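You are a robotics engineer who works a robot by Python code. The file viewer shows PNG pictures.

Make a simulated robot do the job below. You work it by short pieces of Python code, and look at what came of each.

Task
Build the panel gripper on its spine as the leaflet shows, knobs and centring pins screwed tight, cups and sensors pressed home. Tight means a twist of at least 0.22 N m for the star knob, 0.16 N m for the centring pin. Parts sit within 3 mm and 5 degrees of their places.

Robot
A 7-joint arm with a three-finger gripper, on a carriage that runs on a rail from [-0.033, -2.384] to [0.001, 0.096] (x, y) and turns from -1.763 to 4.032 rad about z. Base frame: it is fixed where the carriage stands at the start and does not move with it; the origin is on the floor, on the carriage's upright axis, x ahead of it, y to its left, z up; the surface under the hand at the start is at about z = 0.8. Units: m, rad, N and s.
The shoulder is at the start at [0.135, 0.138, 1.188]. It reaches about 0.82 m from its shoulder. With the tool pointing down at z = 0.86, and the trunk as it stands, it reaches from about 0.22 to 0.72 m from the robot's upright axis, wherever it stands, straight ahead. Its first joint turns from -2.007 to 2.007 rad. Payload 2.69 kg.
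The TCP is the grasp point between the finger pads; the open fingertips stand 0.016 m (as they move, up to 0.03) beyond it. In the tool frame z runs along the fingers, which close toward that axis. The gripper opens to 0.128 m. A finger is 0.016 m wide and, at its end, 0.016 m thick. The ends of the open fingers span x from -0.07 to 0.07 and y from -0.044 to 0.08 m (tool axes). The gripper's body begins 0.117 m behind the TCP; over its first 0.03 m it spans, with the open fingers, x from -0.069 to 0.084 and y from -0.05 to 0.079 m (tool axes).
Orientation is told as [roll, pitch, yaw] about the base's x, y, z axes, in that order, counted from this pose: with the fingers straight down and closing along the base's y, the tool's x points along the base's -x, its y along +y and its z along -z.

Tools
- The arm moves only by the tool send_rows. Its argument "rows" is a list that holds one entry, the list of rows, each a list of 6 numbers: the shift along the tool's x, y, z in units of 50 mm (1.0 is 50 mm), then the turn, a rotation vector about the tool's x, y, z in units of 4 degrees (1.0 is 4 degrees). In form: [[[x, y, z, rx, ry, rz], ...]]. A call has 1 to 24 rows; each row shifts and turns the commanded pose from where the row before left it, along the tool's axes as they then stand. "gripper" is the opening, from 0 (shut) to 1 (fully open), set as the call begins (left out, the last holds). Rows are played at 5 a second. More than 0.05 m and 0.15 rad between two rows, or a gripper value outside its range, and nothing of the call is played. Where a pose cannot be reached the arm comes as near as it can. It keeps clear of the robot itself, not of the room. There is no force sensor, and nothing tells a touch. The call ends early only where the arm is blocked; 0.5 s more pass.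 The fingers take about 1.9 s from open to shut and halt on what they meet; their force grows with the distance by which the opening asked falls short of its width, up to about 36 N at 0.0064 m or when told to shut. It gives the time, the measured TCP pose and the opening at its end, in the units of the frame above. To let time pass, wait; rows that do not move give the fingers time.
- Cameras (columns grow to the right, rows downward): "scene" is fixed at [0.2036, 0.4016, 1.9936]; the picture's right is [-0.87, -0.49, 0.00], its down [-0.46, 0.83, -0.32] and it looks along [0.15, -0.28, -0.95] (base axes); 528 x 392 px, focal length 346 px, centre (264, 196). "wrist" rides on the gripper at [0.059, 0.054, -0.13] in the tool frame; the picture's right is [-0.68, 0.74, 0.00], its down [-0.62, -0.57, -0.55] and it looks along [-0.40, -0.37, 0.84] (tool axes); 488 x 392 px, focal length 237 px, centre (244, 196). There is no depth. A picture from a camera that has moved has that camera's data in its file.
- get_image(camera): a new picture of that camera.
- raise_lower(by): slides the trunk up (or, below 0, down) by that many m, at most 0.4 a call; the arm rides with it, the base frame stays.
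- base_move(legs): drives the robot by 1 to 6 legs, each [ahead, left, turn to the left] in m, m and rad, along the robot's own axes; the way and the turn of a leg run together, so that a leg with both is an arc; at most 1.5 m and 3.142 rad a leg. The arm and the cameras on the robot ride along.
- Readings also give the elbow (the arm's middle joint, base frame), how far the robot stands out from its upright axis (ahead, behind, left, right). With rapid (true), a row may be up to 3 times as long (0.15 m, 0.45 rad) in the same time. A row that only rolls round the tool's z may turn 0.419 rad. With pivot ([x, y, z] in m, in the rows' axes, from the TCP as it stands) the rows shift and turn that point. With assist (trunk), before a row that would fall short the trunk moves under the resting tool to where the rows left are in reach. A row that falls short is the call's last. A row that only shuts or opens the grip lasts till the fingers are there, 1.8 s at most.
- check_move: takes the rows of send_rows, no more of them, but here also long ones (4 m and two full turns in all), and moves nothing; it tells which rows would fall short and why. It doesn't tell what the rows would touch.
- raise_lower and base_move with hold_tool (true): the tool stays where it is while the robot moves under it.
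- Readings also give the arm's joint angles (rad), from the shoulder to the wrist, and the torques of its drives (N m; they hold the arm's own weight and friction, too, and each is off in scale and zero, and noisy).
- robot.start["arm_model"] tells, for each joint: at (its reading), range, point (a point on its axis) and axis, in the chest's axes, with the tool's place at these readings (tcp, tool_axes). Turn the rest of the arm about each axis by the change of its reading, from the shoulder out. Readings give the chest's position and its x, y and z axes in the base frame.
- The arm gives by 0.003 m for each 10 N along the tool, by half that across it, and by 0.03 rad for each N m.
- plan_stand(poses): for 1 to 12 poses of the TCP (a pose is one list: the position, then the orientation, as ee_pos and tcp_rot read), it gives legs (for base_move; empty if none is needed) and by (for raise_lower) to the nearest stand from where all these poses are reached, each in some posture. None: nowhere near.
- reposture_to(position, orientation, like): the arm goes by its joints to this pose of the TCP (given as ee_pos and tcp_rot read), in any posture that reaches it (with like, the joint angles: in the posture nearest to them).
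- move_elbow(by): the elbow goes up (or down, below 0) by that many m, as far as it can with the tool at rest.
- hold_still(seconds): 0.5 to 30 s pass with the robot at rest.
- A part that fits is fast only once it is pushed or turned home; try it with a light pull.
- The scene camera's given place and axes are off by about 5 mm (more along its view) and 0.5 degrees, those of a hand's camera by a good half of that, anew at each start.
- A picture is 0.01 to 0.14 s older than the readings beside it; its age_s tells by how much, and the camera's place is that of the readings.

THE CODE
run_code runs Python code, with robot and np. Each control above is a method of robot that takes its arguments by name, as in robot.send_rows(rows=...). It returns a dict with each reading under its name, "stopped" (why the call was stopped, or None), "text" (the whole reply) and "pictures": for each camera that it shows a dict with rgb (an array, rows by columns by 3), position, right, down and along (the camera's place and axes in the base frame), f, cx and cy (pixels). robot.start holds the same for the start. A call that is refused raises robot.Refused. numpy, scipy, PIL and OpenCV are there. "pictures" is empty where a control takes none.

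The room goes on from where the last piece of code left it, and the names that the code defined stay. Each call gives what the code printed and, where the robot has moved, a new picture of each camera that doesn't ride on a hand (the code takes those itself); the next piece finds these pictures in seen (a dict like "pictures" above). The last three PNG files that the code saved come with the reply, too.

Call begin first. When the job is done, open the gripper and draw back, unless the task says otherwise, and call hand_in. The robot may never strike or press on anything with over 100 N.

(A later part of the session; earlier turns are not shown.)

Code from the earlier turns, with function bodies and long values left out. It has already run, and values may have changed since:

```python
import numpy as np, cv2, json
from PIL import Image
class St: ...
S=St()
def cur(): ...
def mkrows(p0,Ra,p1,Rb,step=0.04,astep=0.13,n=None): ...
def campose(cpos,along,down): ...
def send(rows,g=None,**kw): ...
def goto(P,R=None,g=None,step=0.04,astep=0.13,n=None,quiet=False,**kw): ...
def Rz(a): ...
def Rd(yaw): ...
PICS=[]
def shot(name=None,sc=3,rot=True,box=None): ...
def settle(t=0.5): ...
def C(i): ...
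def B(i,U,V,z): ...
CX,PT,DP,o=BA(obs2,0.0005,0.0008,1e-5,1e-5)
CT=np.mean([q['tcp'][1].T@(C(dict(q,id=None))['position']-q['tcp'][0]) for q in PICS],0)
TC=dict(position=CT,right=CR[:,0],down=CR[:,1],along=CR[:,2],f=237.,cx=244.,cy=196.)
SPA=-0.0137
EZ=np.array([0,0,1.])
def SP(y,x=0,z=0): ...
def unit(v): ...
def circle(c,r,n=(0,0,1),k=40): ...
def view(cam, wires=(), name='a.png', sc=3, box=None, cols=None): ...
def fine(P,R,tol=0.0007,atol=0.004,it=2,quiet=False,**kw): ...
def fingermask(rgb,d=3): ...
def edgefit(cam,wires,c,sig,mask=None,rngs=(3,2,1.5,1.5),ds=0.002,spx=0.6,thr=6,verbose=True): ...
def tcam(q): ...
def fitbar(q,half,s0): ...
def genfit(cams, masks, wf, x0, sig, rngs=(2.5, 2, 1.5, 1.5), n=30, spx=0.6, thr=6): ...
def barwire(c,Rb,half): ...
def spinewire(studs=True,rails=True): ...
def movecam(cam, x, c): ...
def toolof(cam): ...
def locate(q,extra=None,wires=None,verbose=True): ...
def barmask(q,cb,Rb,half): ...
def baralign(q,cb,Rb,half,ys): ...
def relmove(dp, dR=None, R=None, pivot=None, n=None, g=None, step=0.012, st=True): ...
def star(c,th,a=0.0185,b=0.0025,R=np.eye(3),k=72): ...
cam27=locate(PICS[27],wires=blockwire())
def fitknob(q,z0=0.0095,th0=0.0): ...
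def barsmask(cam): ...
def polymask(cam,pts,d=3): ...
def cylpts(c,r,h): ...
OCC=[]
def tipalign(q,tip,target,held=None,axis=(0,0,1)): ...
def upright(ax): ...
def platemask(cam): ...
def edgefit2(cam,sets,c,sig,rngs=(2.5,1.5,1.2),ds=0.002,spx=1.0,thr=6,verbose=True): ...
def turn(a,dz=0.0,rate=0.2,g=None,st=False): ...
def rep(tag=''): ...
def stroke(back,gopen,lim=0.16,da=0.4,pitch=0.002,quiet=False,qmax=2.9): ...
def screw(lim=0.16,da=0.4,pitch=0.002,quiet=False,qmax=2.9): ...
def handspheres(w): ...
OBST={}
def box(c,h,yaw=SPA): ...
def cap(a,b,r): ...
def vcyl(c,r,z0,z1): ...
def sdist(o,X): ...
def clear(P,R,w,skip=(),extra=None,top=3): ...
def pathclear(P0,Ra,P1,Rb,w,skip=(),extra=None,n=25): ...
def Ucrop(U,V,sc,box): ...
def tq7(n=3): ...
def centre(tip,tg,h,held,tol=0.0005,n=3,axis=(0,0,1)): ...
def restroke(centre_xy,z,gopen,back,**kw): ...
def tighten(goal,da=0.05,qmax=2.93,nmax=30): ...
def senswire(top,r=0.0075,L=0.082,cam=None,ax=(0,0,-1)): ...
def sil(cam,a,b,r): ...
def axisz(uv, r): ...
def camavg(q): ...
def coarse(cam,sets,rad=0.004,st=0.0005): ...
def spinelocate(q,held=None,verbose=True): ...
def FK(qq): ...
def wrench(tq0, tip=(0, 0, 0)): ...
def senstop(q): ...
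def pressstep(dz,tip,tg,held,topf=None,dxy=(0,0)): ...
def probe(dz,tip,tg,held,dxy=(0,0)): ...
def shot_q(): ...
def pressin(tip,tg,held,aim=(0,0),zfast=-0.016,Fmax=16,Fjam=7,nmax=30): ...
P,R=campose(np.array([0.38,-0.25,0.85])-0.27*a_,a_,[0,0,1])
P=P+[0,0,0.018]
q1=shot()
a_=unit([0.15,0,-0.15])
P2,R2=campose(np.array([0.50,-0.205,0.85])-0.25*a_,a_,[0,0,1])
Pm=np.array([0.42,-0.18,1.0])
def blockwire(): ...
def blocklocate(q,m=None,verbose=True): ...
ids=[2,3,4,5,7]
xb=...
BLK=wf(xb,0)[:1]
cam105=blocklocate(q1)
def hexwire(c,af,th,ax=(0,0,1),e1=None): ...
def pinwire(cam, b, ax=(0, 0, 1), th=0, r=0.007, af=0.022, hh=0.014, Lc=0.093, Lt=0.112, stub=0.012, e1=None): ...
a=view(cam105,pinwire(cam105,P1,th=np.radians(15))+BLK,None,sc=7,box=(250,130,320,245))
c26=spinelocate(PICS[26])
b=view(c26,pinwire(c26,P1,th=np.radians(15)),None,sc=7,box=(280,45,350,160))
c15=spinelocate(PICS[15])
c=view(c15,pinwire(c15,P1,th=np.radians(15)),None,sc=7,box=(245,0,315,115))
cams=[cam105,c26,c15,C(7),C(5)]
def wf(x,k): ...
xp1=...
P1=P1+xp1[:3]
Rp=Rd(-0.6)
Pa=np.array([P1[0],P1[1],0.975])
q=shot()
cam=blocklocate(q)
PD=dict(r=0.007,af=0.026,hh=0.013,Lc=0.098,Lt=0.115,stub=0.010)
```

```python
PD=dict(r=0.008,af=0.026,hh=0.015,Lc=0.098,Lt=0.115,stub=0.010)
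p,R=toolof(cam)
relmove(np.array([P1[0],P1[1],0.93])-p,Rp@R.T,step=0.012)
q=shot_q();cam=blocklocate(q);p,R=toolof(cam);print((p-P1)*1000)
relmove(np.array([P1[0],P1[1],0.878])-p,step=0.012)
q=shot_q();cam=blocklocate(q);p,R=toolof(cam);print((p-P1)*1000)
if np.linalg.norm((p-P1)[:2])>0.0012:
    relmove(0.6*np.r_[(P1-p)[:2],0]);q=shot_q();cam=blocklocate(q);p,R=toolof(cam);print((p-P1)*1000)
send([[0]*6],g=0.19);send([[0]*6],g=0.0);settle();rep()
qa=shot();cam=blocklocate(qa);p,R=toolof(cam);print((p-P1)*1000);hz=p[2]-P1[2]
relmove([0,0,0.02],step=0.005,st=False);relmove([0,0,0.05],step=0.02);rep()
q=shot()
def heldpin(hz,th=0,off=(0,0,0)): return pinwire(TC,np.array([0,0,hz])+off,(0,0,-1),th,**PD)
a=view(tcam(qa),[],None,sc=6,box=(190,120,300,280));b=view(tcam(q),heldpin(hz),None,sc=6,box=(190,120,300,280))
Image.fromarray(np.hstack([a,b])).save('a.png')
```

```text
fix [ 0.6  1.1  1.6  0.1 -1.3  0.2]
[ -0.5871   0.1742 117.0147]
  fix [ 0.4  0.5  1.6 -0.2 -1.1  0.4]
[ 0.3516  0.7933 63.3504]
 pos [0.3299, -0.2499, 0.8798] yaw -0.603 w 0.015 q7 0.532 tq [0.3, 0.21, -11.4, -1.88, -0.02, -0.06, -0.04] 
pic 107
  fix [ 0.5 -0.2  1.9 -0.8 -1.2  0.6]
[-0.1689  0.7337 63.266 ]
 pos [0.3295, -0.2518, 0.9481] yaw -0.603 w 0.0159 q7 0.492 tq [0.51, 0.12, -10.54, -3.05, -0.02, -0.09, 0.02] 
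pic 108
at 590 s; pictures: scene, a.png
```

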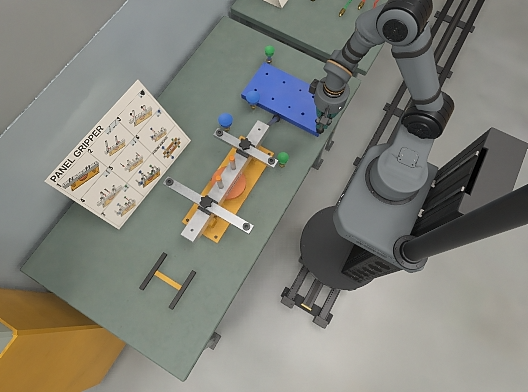

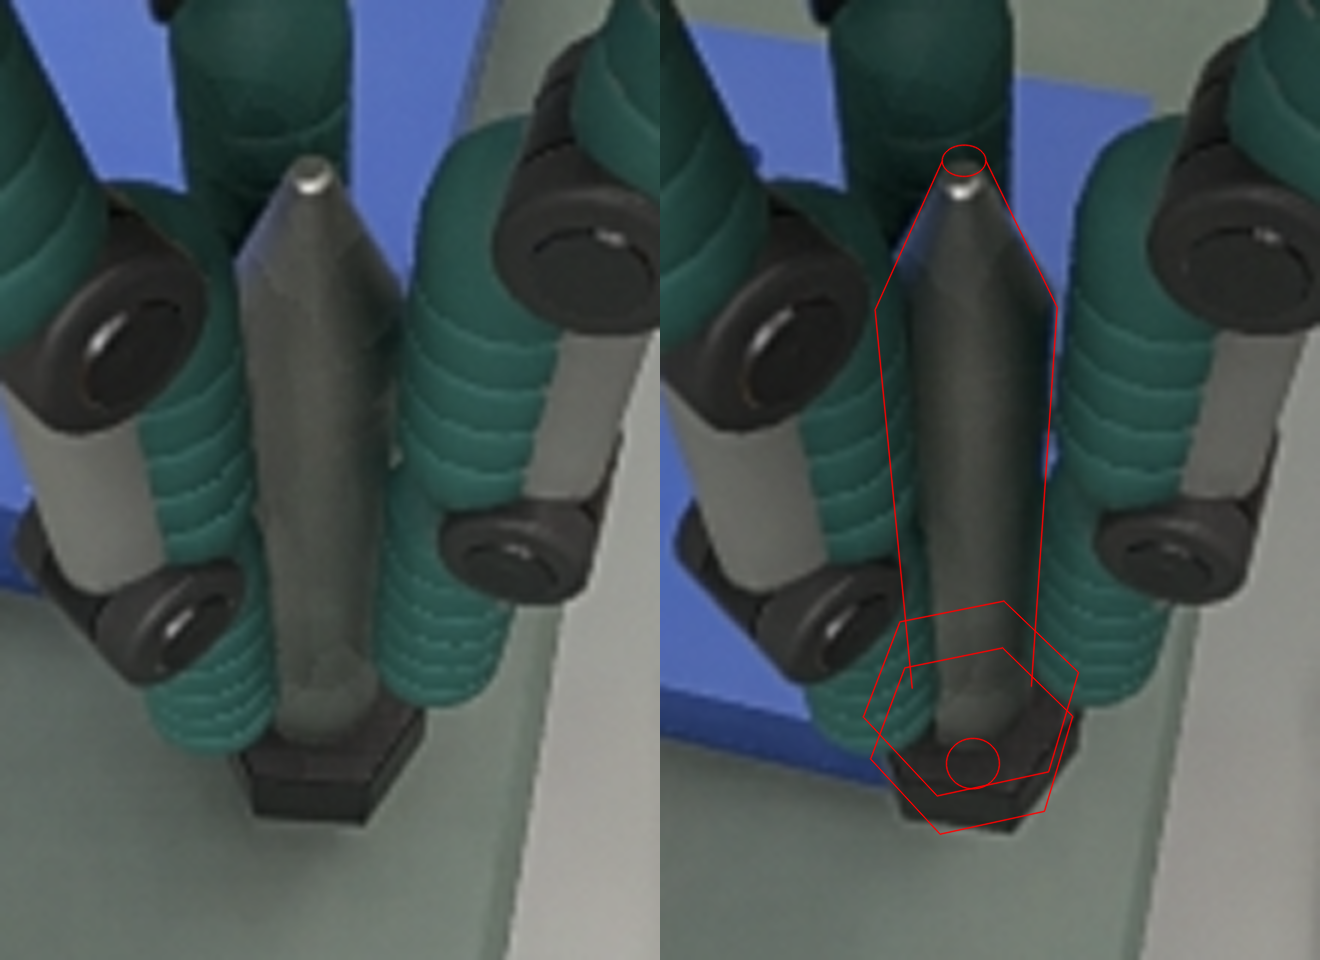

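```python
del OBST['pin1']
relmove([0,0,0.14],step=0.025,st=False)
tg=SP(0.215)
goto(tg+[0,0,0.19],Rd(1.6),quiet=True);settle();rep()
yw=1.6+2.8+S.r['joint angles'][6];print(yw)
goto(tg+[0,0,0.19],Rd(yw),quiet=True);settle()
fine(tg+[0,0,0.09],Rd(yw),step=0.02,it=0)
PH=np.vstack([cylpts([0,0,0.047],0.016,0.028),cylpts([0,0,-0.05],0.009,0.1)])
q=shot()
def fitpin(q,hz,th0,verbose=True):
    cam=tcam(q);m=fingermask(q['rgb'],2)
    def mk(x): 
        ax=unit([x[2],x[3],-1]);b=np.array([x[4],x[5],0.01])+ax*(0.01-(hz+x[0]))/1.0
        return b,ax
    def wf(x,k):
        b,ax=mk(x);w=pinwire(TC,b,ax,x[1],**dict(PD,Lt=0.1137));hb=w[3];ht=w[2]
        vis=[i for i in range(6) if np.cos(th0+np.pi/6+i*np.pi/3-np.arctan2(-CT[1],CT[0]))>0.2]
        return [hb[i:i+2] for i in vis]+[ht[i:i+2] for i in vis]+w[4:6]+[w[7]]
    x=genfit([cam],[m],wf,[0,th0,0,0,0,0],[.003,.2,.02,.02,.0003,.0003],rngs=(3,2,1.5,1.2),n=14,thr=3)
    b,ax=mk(x);return b,ax,x[1]
b,pax,pth=fitpin(q,0.0635,np.radians(15));print(b,pax,np.degrees(pth))
view(tcam(q),pinwire(TC,b,pax,pth,**dict(PD,Lt=0.1137)),sc=6,box=(170,120,330,290))
```

```text
pos [0.523, 0.2989, 1.0885] yaw 1.599 w 0.0159 q7 -1.271 tq [0.36, 0.36, -17.35, -6.66, -0.03, 0.08, -0.01] 
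3.1290000000000004
t 602.7 pos [0.5244, 0.2958, 0.9936] rot [0.003, 0.002, 3.133] w 0.0159 q [-0.014, -0.874, 1.012, 0.967, -0.391, 1.377, -2.634] stop None
   err [0.7 1.2 1.2] [-0.17 -0.11  0.23]
pic 109
genfit n 57 med 0.37 
  x [ 0.0005  0.2895 -0.006  -0.0117  0.0001  0.    ] 
  sd [ 0.49 37.83  3.42  3.3   0.23  0.23]
[0.0004 0.0007 0.064 ] [-0.006  -0.0117 -0.9999] 16.588743547871694
at 603 s; pictures: scene, a.png
```

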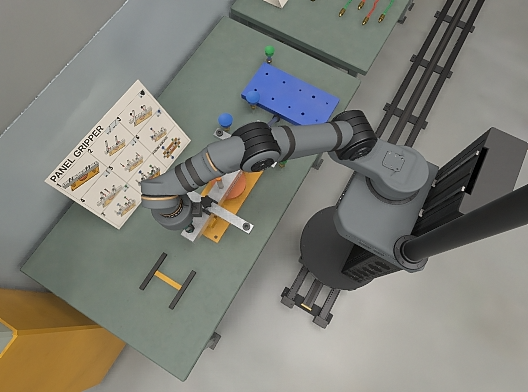

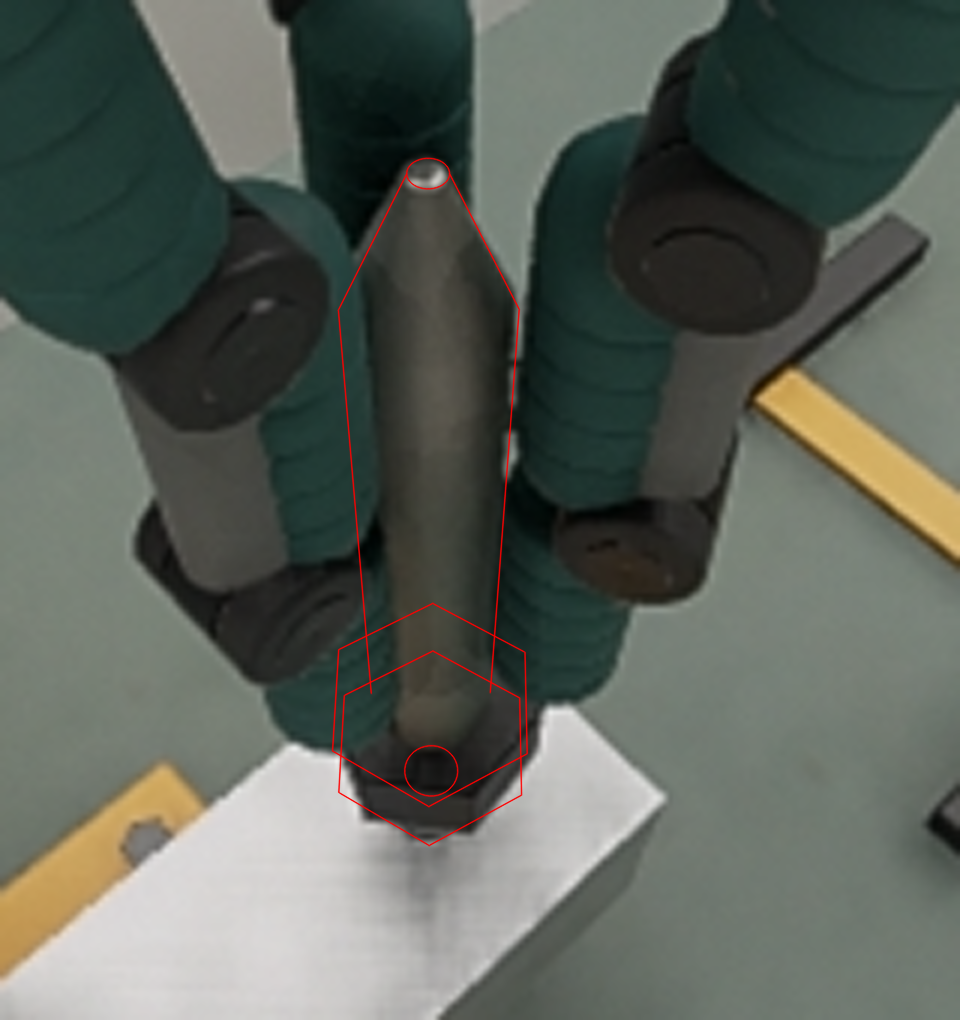

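```python
b,pax,pth=fitpin(q,0.0635,np.radians(-18));print(b,pax,np.degrees(pth))
a=view(tcam(q),pinwire(TC,b,pax,pth,**dict(PD,Lt=0.1137)),None,sc=6,box=(200,130,290,280))
ptip=b-pax*0.010
cam,t,ax=tipalign(q,ptip,tg,PH,-pax)
c=view(cam,spinewire()+[t],None,sc=6,box=(200,130,290,280))
Image.fromarray(np.hstack([a,c])).save('a.png')
```

```text
genfit n 86 med 0.18 
  x [ 0.0002 -0.3584 -0.004  -0.0068  0.0002  0.    ] 
  sd [ 0.49 19.8   2.64  2.74  0.22  0.21]
[0.0004 0.0004 0.0637] [-0.004  -0.0068 -1.    ] -20.534843862381162
  fix [ 0.8 -1.2  0.5 -0.2 -0.5 -0.1]
tip rel. target mm [-0.1  1.9 17.5] tilt deg [ 0.24 -0.55] q7 -2.634 tq [0.11, 0.28, -18.19, -6.57, -0.07, 0.0, -0.01]
at 603 s; pictures: a.png
```

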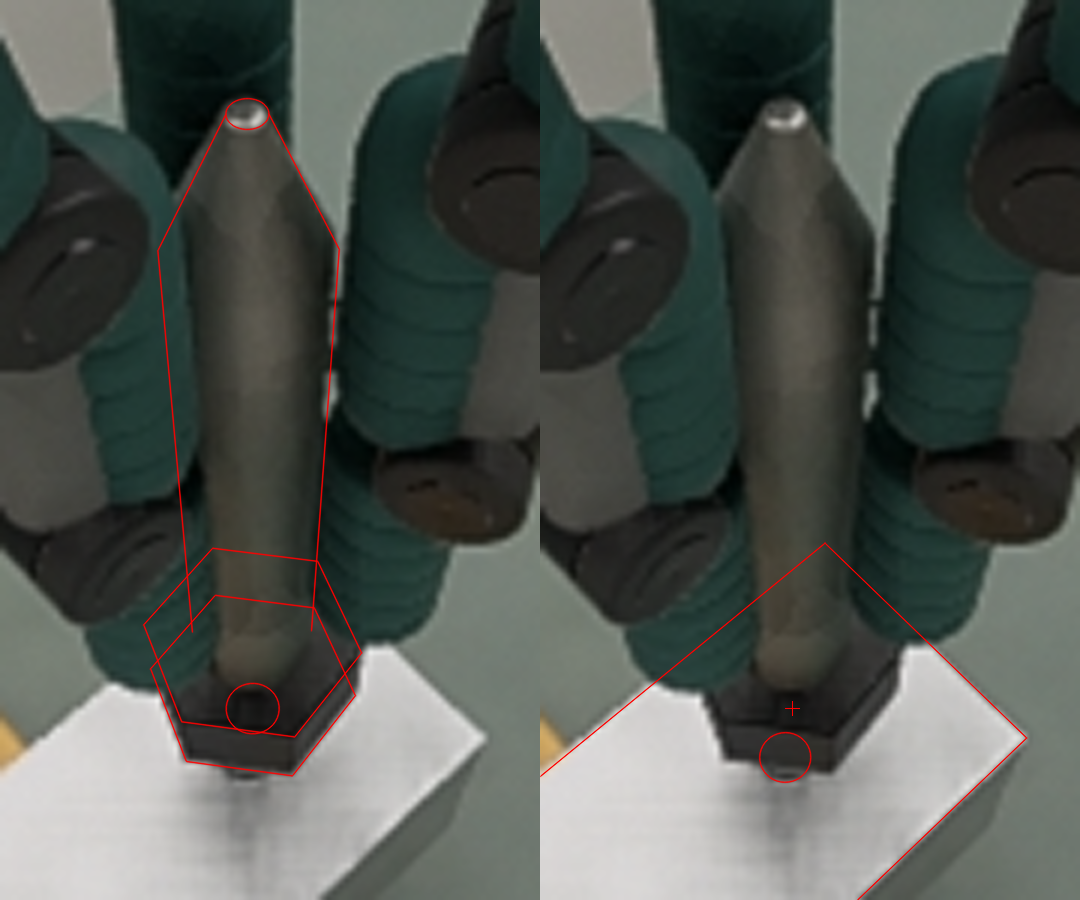

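```python
def centre(tip,tg,h,held,tol=0.0005,n=5,axis=(0,0,1),gain=0.6):
    q=shot_q();cam,t,ax=tipalign(q,tip,tg,held,axis)
    for i in range(n):
        e=tg+[0,0,h]-t
        if np.linalg.norm(e[:2])<tol and abs(e[2])<0.002 and np.linalg.norm(ax[:2])<0.008: break
        e[:2]*=gain if np.linalg.norm(e[:2])<0.003 else 0.9
        relmove(e,upright(ax) if np.linalg.norm(ax[:2])>0.006 else None,pivot=t,step=0.006)
        q=shot_q();cam,t,ax=tipalign(q,tip,tg,held,axis)
    return q,cam,t,ax
ptip=np.array([0.0003,0.0001,0.0737])
q,cam,t,ax=centre(ptip,tg,0.003,PH)
TQ0=np.array(S.r['joint torques'])
for i in range(10):
    q,cam,t,F=probe(0.0015,ptip,tg,PH,0.3*(tg-t)[:2] if (t-tg)[2]>-0.001 else (0,0))
    if F[2]>4 or S.r.get('stopped'): break
```

```text
fix [ 0.8 -1.2  0.5 -0.2 -0.5 -0.1]
tip rel. target mm [-0.3  2.3 17.6] tilt deg [ 0.01 -0.16] q7 -2.634 tq [0.11, 0.28, -18.19, -6.57, -0.07, 0.0, -0.01]
  fix [-0.  -1.5  0.1 -0.3 -0.2 -0.2]
tip rel. target mm [0.5 0.7 1.4] tilt deg [-0.07 -0.17] q7 -2.616 tq [0.08, 0.58, -18.38, -6.48, -0.06, 0.03, -0.07]
  fix [ 0.2 -0.8  0.1 -0.3 -0.2 -0.3]
tip rel. target mm [0.7 0.9 2.5] tilt deg [-0.06 -0.15] q7 -2.618 tq [0.3, 0.04, -18.27, -6.5, -0.04, -0.03, -0.01]
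  fix [-0.1 -1.4  0.  -0.3 -0.1 -0.2]
tip rel. target mm [-0.4  0.3  3. ] tilt deg [-0.05 -0.19] q7 -2.616 tq [0.32, 0.35, -18.33, -6.48, -0.06, -0.03, -0.02]
  fix [-0.1 -1.4  0.1 -0.3 -0.2 -0.2]
tip rel. target mm [-0.4  0.3  2.9] tilt deg [-0.06 -0.19] q7 -2.616 tq [0.2, 0.46, -18.4, -6.27, -0.05, -0.02, -0.02]
  fix [ 0.  -0.5  0.3 -0.3 -0.3 -0.1]
tip rel. target mm [ 0.3 -0.8  3.7] tilt deg [-0.01 -0.1 ] q7 -2.618 tq [0.07, 0.29, -18.29, -6.49, -0.05, -0.01, -0.03]
  dz-1.5 tip [-0.1  0.4  2.6] Fz now -0.3 F [-0.   0.2 -0.5] M [ 0.   -0.01] 
  dz-1.5 tip [-0.8 -0.1  0.8] Fz now 0.3 F [-0.4  0.1 -0. ] M [ 0.04 -0.2 ] 
  dz-1.5 tip [ 0.2  0.3 -0.6] Fz now -0.4 F [-0.3 -0.2 -0. ] M [ 0.13 -0.14] 
  dz-1.5 tip [ 0.2  0.3 -2.1] Fz now 0.5 F [ 0.4  1.  -0.2] M [-0.29  0.15] 
  dz-1.5 tip [ 0.   0.4 -4.2] Fz now -1.9 F [ 0.7  1.4 -2. ] M [-0.14 -0.07] 
  dz-1.5 tip [ 0.1  0.4 -4.1] Fz now 4.1 F [1.6 3.1 2.9] M [-0.4  0.1] 
  dz-1.5 tip [ 0.1  0.4 -4.3] Fz now 5.9 F [1.2 2.9 5.3] M [-0.33 -0.  ]
at 615 s; pictures: scene
```

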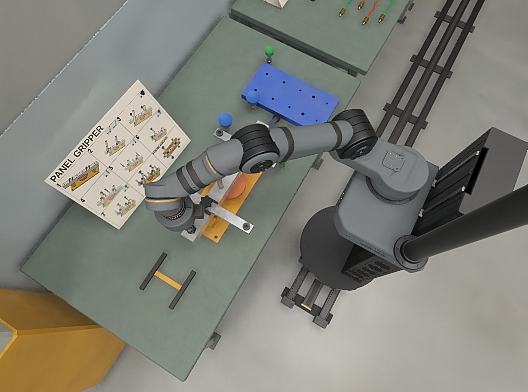

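```python
hit=screw(lim=0.14,da=0.4,pitch=0.0013,quiet=True)
settle();q=shot();cam,t,ax=tipalign(q,ptip,tg,PH);print(wrench(TQ0,ptip))
b,pax,pth=fitpin(q,0.0635,np.radians(-20));print(b,pax,np.degrees(pth))
view(tcam(q),pinwire(TC,b,pax,pth,**dict(PD,Lt=0.1137)),'a.png',sc=5,box=(200,130,290,280));
```

```text
torques [-0.01, 0.05, 0.03, 0.04, 0.04, 0.03, 0.02, 0.03, 0.06, 0.04, -0.09, 0.0, -0.02]
end pos [0.5239, 0.2941, 0.97] yaw -2.073 w 0.0155 q7 2.567 tq [0.48, 0.73, -16.06, -4.95, -0.19, 0.14, -0.02] 
pic 110
  fix [ 0.6 -0.5  0.5  0.  -0.3  0.8]
tip rel. target mm [-0.3  0.9 -6.4] tilt deg [0.2  0.11] q7 2.569 tq [0.8, 0.58, -16.19, -5.05, -0.18, 0.18, 0.01]
[ 0.4495  1.6697  3.7918 -0.2492  0.096   0.0373]
genfit n 82 med 0.24 
  x [-0.0002 -0.3538 -0.0079 -0.0122  0.0002  0.    ] 
  sd [ 0.49 20.07  2.77  2.79  0.22  0.21]
[0.0006 0.0007 0.0633] [-0.0079 -0.0122 -0.9999] -20.271256598361287
at 626 s; pictures: scene, a.png
```

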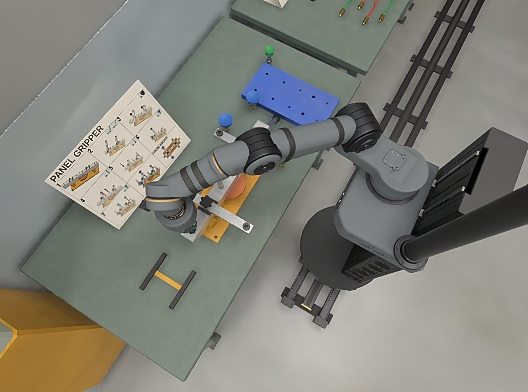

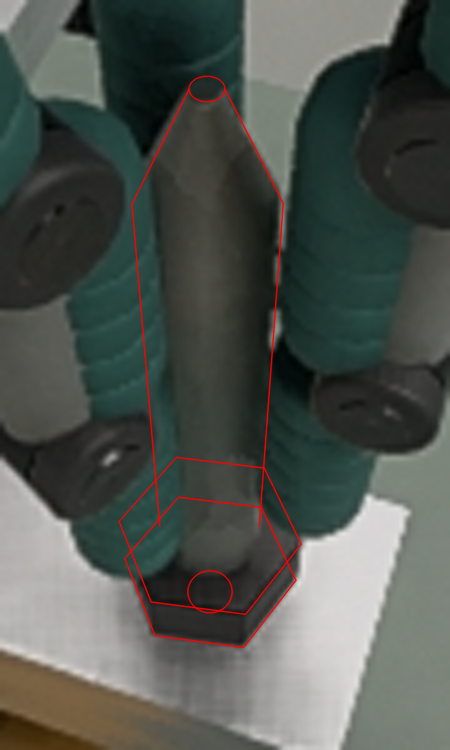

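```python
for i in range(3):
    q,cam,t,F=probe(-0.0013,ptip,tg,PH)
```

```text
dz+1.3 tip [-0.3  0.9 -6.3] Fz now 1.0 F [0.1 1.  0.8] M [-0.05 -0.02] 
  dz+1.3 tip [-0.3  0.9 -6. ] Fz now -4.8 F [-0.8 -0.4 -4.7] M [ 0.06 -0.02] 
  dz+1.3 tip [-0.3  0.9 -5.9] Fz now -7.7 F [-1.8 -1.4 -7.6] M [ 0.2  -0.15]
at 628 s; pictures: scene
```

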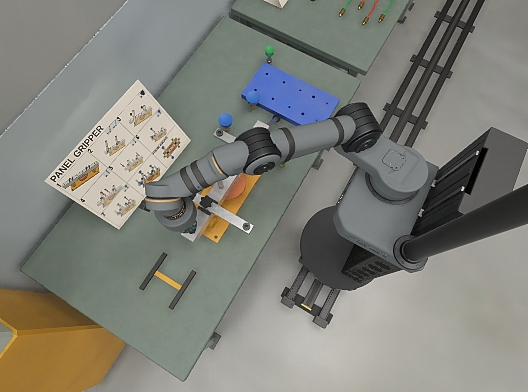

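```python
relmove([0,0,-0.0026],step=0.003)
HELD=PH
def restroke(centre_xy,z,gopen,back,**kw):
    send([[0]*6],g=gopen);settle()
    turn(-back,rate=0.4,st=True)
    T_=np.array([centre_xy[0],centre_xy[1],z])
    q=shot_q();cam,t,ax=tipalign(q,[0.0002,0,0.0],T_,HELD)
    e=T_-t
    if np.linalg.norm(e)>0.0008 or np.linalg.norm(ax[:2])>0.007: relmove(0.6*e,upright(ax) if np.linalg.norm(ax[:2])>0.007 else None,pivot=t)
    send([[0]*6],g=0.0);settle();rep('gripped')
    return screw(**kw)
for k in range(4):
    hit=restroke(tg,0.969-0.001*k,0.22,S.r['joint angles'][6]+2.7,lim=0.13,da=0.3,pitch=0.0015,quiet=True)
    if hit: break
    q=shot_q();cam=spinelocate(q,PH,False);p,R=toolof(cam)
    print('pin tip tool z',axisz(np.array(np.unravel_index(0,(1,1)))+[244,240],0)[0] if False else '',wrench(TQ0,ptip)[:3])
q=shot();view(tcam(q),[],'a.png',sc=5,box=(200,130,290,280));
```

```text
fix [ 0.7 -2.2  0.  -0.2 -0.2 -0.3]
tip rel. target mm [-0.1  0.1  1.3] tilt deg [-0.21  0.01] q7 -2.672 tq [0.36, 0.31, -17.47, -5.91, -0.01, 0.0, 0.0]
gripped pos [0.5244, 0.2924, 0.9698] yaw -3.087 w 0.0156 q7 -2.672 tq [0.85, 0.72, -17.24, -5.65, -0.26, 0.19, 0.03] 
torques [0.04, 0.02, 0.03, 0.01, -0.03, 0.03, 0.04, 0.02, 0.03, 0.0, 0.02, 0.04, 0.02, 0.04, 0.03, 0.03, 0.01, -0.03]
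end pos [0.5243, 0.2928, 0.9682] yaw -2.202 w 0.0156 q7 2.707 tq [1.92, 0.76, -19.59, -5.65, -0.41, 0.51, -0.03] 
pin tip tool z  [ 1.7521  4.7924 -3.6299]
  fix [-0.3 -0.9  0.4 -0.5 -0.3 -0.3]
tip rel. target mm [-0.1 -0.9  2.1] tilt deg [0.07 0.24] q7 -2.667 tq [0.26, 0.11, -17.16, -5.87, -0.08, -0.02, 0.02]
gripped pos [0.5245, 0.2925, 0.9694] yaw -3.078 w 0.0152 q7 -2.665 tq [-0.16, 0.02, -17.46, -5.8, 0.12, 0.11, -0.01] 
torques [0.03, 0.06, -0.09, -0.03, 0.03, 0.02, -0.05, 0.02, -0.06, 0.06, 0.02, 0.03, 0.02, 0.07, -0.02, 0.02, 0.04, 0.04]
end pos [0.5236, 0.2939, 0.9667] yaw -2.194 w 0.0152 q7 2.719 tq [0.08, 0.06, -21.12, -7.47, 0.12, 0.41, 0.04] 
pin tip tool z  [ 1.2094  0.7598 -6.4102]
  fix [-0.3 -1.1  0.6 -0.4 -0.  -0.4]
tip rel. target mm [0.  0.4 0.9] tilt deg [0.05 0.4 ] q7 -2.684 tq [-0.04, 0.37, -17.17, -5.83, -0.05, 0.05, 0.03]
gripped pos [0.5244, 0.2944, 0.967] yaw -3.055 w 0.0161 q7 -2.688 tq [0.28, 0.34, -17.25, -5.6, -0.03, 0.23, -0.02] 
torques [-0.05, 0.01, 0.01, 0.02, 0.02, 0.03, 0.02, 0.04, 0.03, 0.05, 0.03, 0.04, -0.02, 0.01, -0.02, 0.0, 0.03, 0.07]
end pos [0.5244, 0.2944, 0.9663] yaw -2.176 w 0.0155 q7 2.688 tq [1.31, 2.09, -20.92, -8.02, -0.74, -0.49, 0.07] 
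pin tip tool z  [-3.3844  0.2242 -4.7634]
  fix [ 0.1 -0.8  0.7 -0.5  0.1 -0.5]
tip rel. target mm [ 0.1 -1.3  1.7] tilt deg [ 0.09 -0.05] q7 -2.683 tq [0.27, 0.12, -17.2, -6.06, -0.07, -0.01, 0.02]
gripped pos [0.5238, 0.2935, 0.9671] yaw -3.07 w 0.0159 q7 -2.679 tq [0.31, 0.27, -17.11, -5.61, 0.0, 0.25, -0.05] 
torques [0.06, 0.01, 0.01, 0.01, -0.05, 0.0, 0.04, -0.07, 0.06, 0.04, 0.04, 0.18]
limit pos [0.5241, 0.2936, 0.9657] yaw -0.377 w 0.0159 q7 0.89 tq [0.4, 0.64, -20.1, -7.91, -0.03, -0.24, 0.18] 
pic 111
at 711 s; pictures: scene, a.png
```

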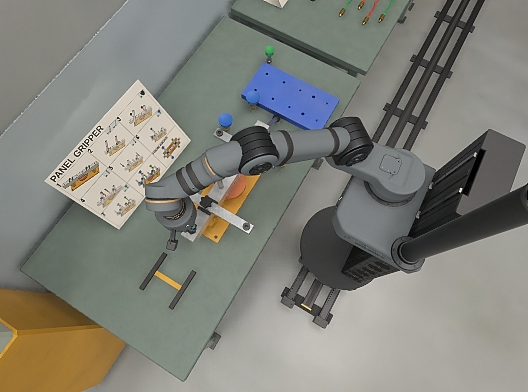

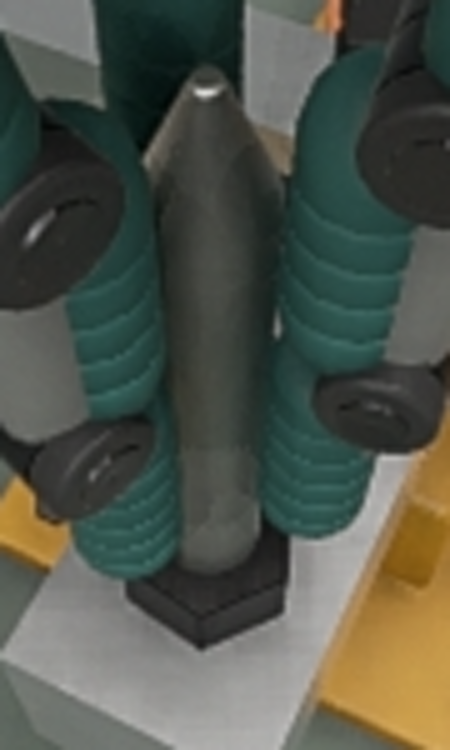

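```python
qa=q
L=tighten(0.33,da=0.04,nmax=20)
q=shot()
a=view(tcam(qa),[],None,sc=8,box=(215,225,270,275));b=view(tcam(q),[],None,sc=8,box=(215,225,270,275))
Image.fromarray(np.hstack([a,b])).save('a.png')
```

```text
[0.23, 0.27, 0.26, 0.3, 0.31, 0.26, 0.17, 0.21, 0.23, 0.14, 0.19, 0.22, 0.19, 0.15, 0.27, 0.33, 0.31, 0.29, 0.12, 0.33]
 pos [0.524, 0.2936, 0.9664] yaw -1.174 w 0.0156 q7 1.689 tq [0.24, 0.7, -20.17, -7.88, 0.0, -0.37, 0.33] 
pic 112
at 720 s; pictures: scene, a.png
```

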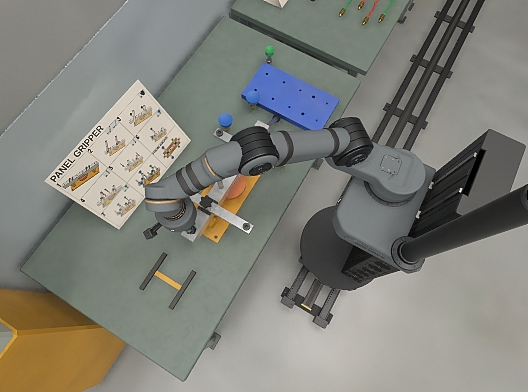

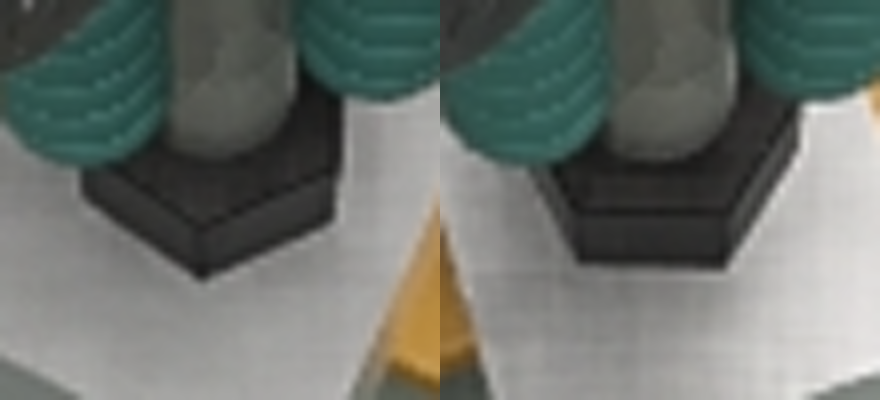

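```python
send([[0]*6],g=0.28);settle();relmove([0,0,0.11],step=0.02)
OBST['pinL']=vcyl(SP(0.215),0.012,0.9,1.018);OCC.append(cylpts(SP(0.215),0.015,0.016));OCC.append(cylpts(SP(0.215),0.0085,0.115))
Pm=np.array([0.42,-0.2,1.08])
print(pathclear(*cur(),Pm,Rd(0.74),0.128))
goto(Pm,Rd(0.74),g=1.0,quiet=True);settle()
P2=P2+[-0.005,0,0.012];print(pathclear(*cur(),P2,R2,0.128));print(robot.check_move(rows=[mkrows(*cur(),P2,R2)])['text'])
goto(P2,R2,step=0.025);settle();q2=shot();cam2=blocklocate(q2)
view(cam2,BLK+spinewire(),'a.png',sc=5,box=(140,110,370,280));
```

```text
((55.1, 'pinL'), np.float64(0.12))
((28.9, 'spine'), np.float64(1.0))
every row is in reach
t 730.3 pos [0.4222, -0.2062, 0.9253] rot [-0.14, -0.147, 0.75] w 0.1281 q [1.475, -1.599, 0.644, 2.232, -0.45, 0.082, -0.209] stop None
   err [-2.8 -1.3 -1.1] [-0.14  0.06 -0.19]
pic 113
  fix [-0.1 -0.1  0.   0.1 -0.   0.8]
at 731 s; pictures: scene, a.png
```

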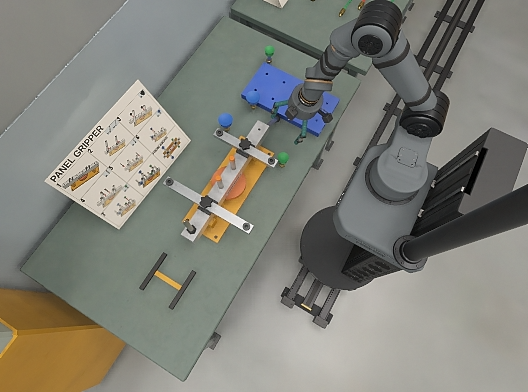

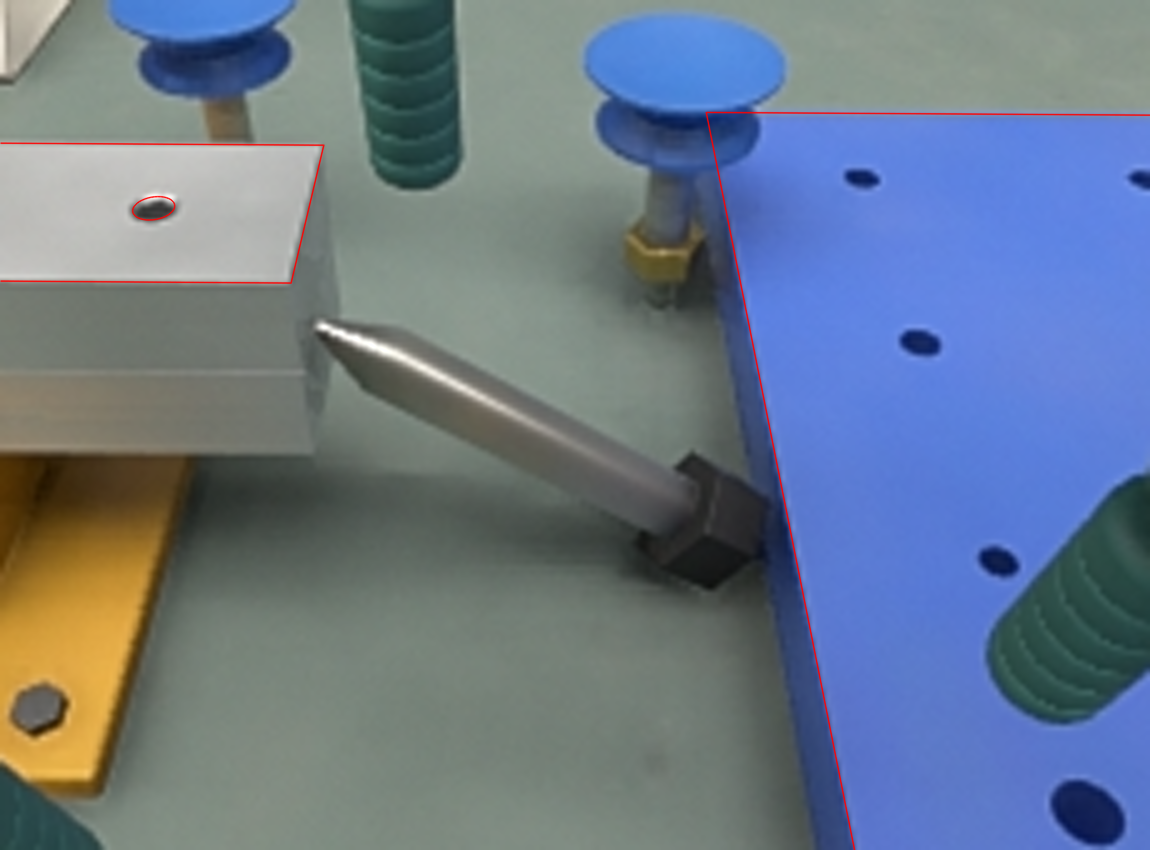

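```python
PD=dict(r=0.008,af=0.026,hh=0.015,Lc=0.098,Lt=0.1137,stub=0.010)
tp=np.array([0.5072,-0.167,0.8809]);a2=unit(tp-[0.5089,-0.2536,0.8181]);b2=tp-a2*0.1137
cams=[cam2,C(2),C(4),C(5),C(3),cam27]
def mk2(x):
    t_=tp+x[:3];a=unit(t_-(b2+x[3:6]));return t_-a*0.1137,a
def wf(x,k):
    b,a=mk2(x);w=pinwire(cams[k],b,a,0,**PD)
    return sil(cams[k],b+a*0.025,b+a*0.095,0.008)+w[4:6]
x2=genfit(cams,[fingermask(c['rgb'],3) for c in cams],wf,np.zeros(6),[.0008]*3+[.002]*3,n=30,rngs=(2,1.5,1.2),thr=4)
b2,a2=mk2(x2);print(b2,a2,np.degrees(np.arcsin(a2[2])))
a=view(cam2,pinwire(cam2,b2,a2,0,**PD),None,sc=6,box=(190,160,310,240));b=view(cams[1],pinwire(cams[1],b2,a2,0,**PD),None,sc=6,box=(140,200,260,280))
Image.fromarray(np.hstack([a,b])).save('a.png')
OBST['pin2']=cap(b2+a2*0.015,b2+a2*0.105,0.008);OBST['pin2hex']=cap(b2+a2*0.007,b2+a2*0.008,0.016)
OBST['block']=box([0.505,-0.3614,0.817],[0.1756,0.0905,0.013])
```

```text
genfit n 464 med 0.16 
  x [-0.0004 -0.0004 -0.0005 -0.0006  0.0003 -0.0005] 
  sd [0.23 0.2  0.27 0.37 1.64 1.23]
[ 0.5084 -0.2592  0.8133] [-0.0139  0.8071  0.5903] 36.17803438994036
at 731 s; pictures: a.png
```

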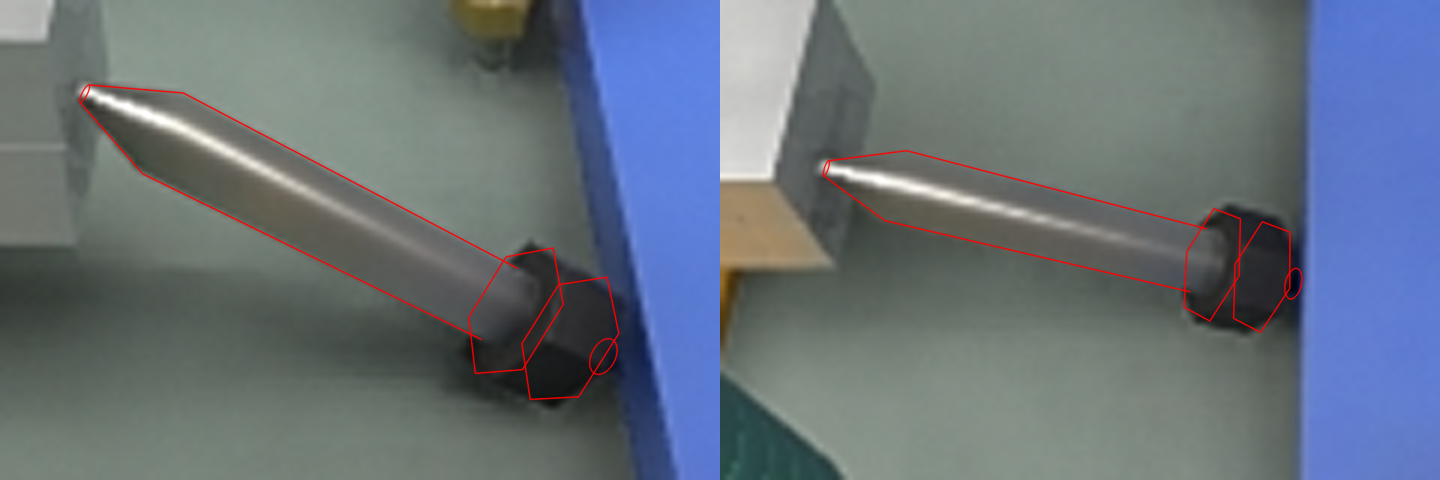

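```python
def sidegrasp(s_,beta,z0=0.009):
    b_=np.radians(beta);u=np.array([np.cos(np.radians(120)),np.sin(np.radians(120)),0]);n=np.array([np.cos(np.radians(210)),np.sin(np.radians(210)),0])
    at=u*np.cos(b_)-EZ*np.sin(b_)       # pin axis (to its tip) in the tool frame
    nw=unit(np.cross(a2,EZ))            # to +x
    Mt=np.stack([at,n,np.cross(at,n)],1);Mw=np.stack([a2,nw,np.cross(a2,nw)],1);R=Mw@Mt.T
    ct=n*0.0053+EZ*z0
    return b2+a2*s_-R@ct,R,ct-at*s_,at
for beta in(0,10,20,25):
    for s_ in(0.05,0.055,0.06):
        P,R,bt,at=sidegrasp(s_,beta)
        print(beta,s_,P,np.round(R[:,2],2),clear(P,R,0.042,top=5),clear(P,R,0.027,skip=('pin2',),top=2))
```

```text
0 0.05 [ 0.5025 -0.2242  0.8501] [-0.01  0.59 -0.81] [(1.0, 'pin2hex'), (3.8, 'pin2'), (4.4, 'table'), (6.8, 'block'), (18.4, 'spine')] [(2.0, 'pin2hex'), (8.8, 'table')]
0 0.055 [ 0.5024 -0.2202  0.8531] [-0.01  0.59 -0.81] [(3.4, 'pin2hex'), (3.8, 'pin2'), (7.4, 'table'), (11.8, 'block'), (13.9, 'spine')] [(5.2, 'pin2hex'), (11.7, 'table')]
0 0.06 [ 0.5023 -0.2162  0.856 ] [-0.01  0.59 -0.81] [(3.8, 'pin2'), (6.3, 'pin2hex'), (9.6, 'spine'), (10.3, 'table'), (16.8, 'block')] [(8.9, 'pin2hex'), (14.7, 'spine')]
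10 0.05 [ 0.5024 -0.2229  0.8509] [-0.01  0.44 -0.9 ] [(1.7, 'pin2hex'), (3.8, 'pin2'), (6.9, 'table'), (9.6, 'block'), (20.3, 'spine')] [(3.9, 'pin2hex'), (10.3, 'table')]
10 0.055 [ 0.5024 -0.2188  0.8539] [-0.01  0.44 -0.9 ] [(3.8, 'pin2'), (5.0, 'pin2hex'), (9.8, 'table'), (14.6, 'block'), (15.5, 'spine')] [(8.0, 'pin2hex'), (13.2, 'table')]
10 0.06 [ 0.5023 -0.2148  0.8568] [-0.01  0.44 -0.9 ] [(3.8, 'pin2'), (8.8, 'pin2hex'), (10.9, 'spine'), (12.8, 'table'), (19.6, 'block')] [(12.3, 'pin2hex'), (16.2, 'table')]
20 0.05 [ 0.5024 -0.2214  0.8515] [-0.    0.28 -0.96] [(0.5, 'pin2hex'), (2.9, 'pin2'), (10.0, 'table'), (13.5, 'block'), (17.3, 'spine')] [(2.3, 'pin2hex'), (12.5, 'table')]
20 0.055 [ 0.5024 -0.2174  0.8544] [-0.    0.28 -0.96] [(2.9, 'pin2'), (3.5, 'pin2hex'), (13.0, 'table'), (13.5, 'spine'), (18.4, 'block')] [(6.3, 'pin2hex'), (15.4, 'table')]
20 0.06 [ 0.5023 -0.2133  0.8574] [-0.    0.28 -0.96] [(2.9, 'pin2'), (7.1, 'pin2hex'), (9.8, 'spine'), (15.9, 'table'), (23.4, 'block')] [(10.5, 'pin2hex'), (14.7, 'spine')]
25 0.05 [ 0.5024 -0.2207  0.8517] [-0.    0.19 -0.98] [(-0.1, 'pin2hex'), (2.8, 'pin2'), (11.9, 'table'), (15.6, 'spine'), (15.9, 'block')] [(1.5, 'pin2hex'), (13.8, 'table')]
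25 0.055 [ 0.5023 -0.2166  0.8546] [-0.    0.19 -0.98] [(2.8, 'pin2'), (3.0, 'pin2hex'), (11.8, 'spine'), (14.8, 'table'), (20.8, 'block')] [(5.5, 'pin2hex'), (16.7, 'table')]
25 0.06 [ 0.5023 -0.2126  0.8576] [-0.    0.19 -0.98] [(2.8, 'pin2'), (6.6, 'pin2hex'), (8.2, 'spine'), (17.8, 'table'), (25.7, 'block')] [(9.7, 'pin2hex'), (13.0, 'spine')]
at 731 s; pictures: none, as the robot has not moved
```

```python
Pg,Rg,bt,at=sidegrasp(0.057,15,0.010)
Pre=Pg-Rg[:,2]*0.045;Phi=Pg-Rg[:,2]*0.11
print(clear(Pg,Rg,0.044,top=5),pathclear(*cur(),Phi,Rg,0.128),pathclear(Phi,Rg,Pre,Rg,0.044),pathclear(Pre,Rg,Pg,Rg,0.044))
relmove([-0.01,0,0.04],step=0.02)
print(pathclear(*cur(),Phi,Rg,0.128));print(robot.check_move(rows=[mkrows(*cur(),Phi,Rg)+mkrows(Phi,Rg,Pg,Rg)])['text'])
goto(Phi,Rg,step=0.025,quiet=True);send([[0]*6],g=0.345);settle()
fine(Pre,Rg,step=0.015,it=0)
q=shot();cam=blocklocate(q);p,R=toolof(cam);print((p-Pre)*1000)
view(cam,pinwire(cam,b2,a2,0,**PD)+BLK+spinewire(),'a.png',sc=5,box=(140,140,370,300));
```

```text
[(4.1, 'pin2'), (5.5, 'pin2hex'), (13.1, 'table'), (13.6, 'spine'), (17.8, 'block')] ((28.9, 'spine'), np.float64(0.0)) ((15.3, 'pin2'), np.float64(1.0)) ((4.1, 'pin2'), np.float64(1.0))
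((57.3, 'blue2'), np.float64(1.0))
every row is in reach
t 737.6 pos [0.5038, -0.2323, 0.8999] rot [0.326, -0.187, 0.515] w 0.0438 q [1.197, -0.941, 0.956, 1.663, 0.356, 0.824, -1.489] stop None
   err [1.2 0.8 1.6] [ 0.26 -0.21  0.25]
pic 114
  fix [ 0.  -1.2  1.1 -0.1 -0.3  0.4]
[0.3885 2.2148 0.9511]
at 738 s; pictures: scene, a.png
```

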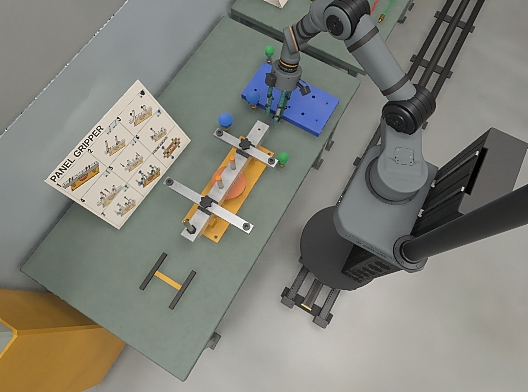

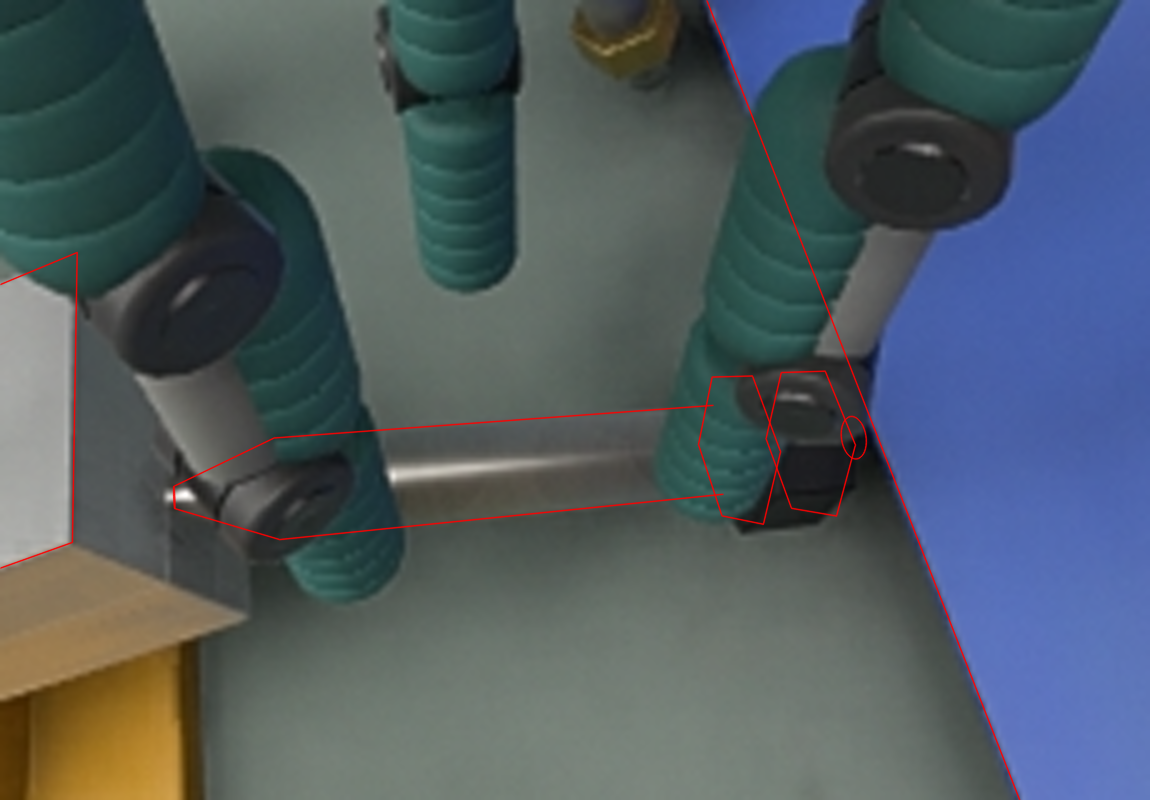

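```python
relmove(Pg-p,Rg@R.T,step=0.01)
q=shot_q();cam=blocklocate(q);p,R=toolof(cam);print((p-Pg)*1000)
if np.linalg.norm(p-Pg)>0.0013:
    relmove(0.6*(Pg-p));q=shot_q();cam=blocklocate(q);p,R=toolof(cam);print((p-Pg)*1000)
TQ0=np.array(S.r['joint torques'])
send([[0]*6],g=0.25);send([[0]*6],g=0.0);settle();rep();print(wrench(TQ0))
q=shot();cam=blocklocate(q)
view(cam,pinwire(cam,b2,a2,0,**PD)+BLK+spinewire(),'a.png',sc=5,box=(140,140,370,280));
```

```text
fix [ 1.  -1.2 -0.   0.1 -0.   0.8]
[-1.375   0.2622  0.3824]
  fix [ 0.7 -1.1  0.7  0.  -0.4  0.5]
[-0.0452 -0.0109  0.5003]
 pos [0.5039, -0.2185, 0.8571] yaw 0.509 w 0.0246 q7 -1.504 tq [0.4, 0.33, -15.05, -3.44, 0.26, 0.59, 0.01] 
[-0.144   0.1875  0.0983 -0.1044 -0.0827 -0.0293]
pic 115
  fix [ 0.9 -1.1  0.7 -0.  -0.4  0.7]
at 743 s; pictures: scene, a.png
```

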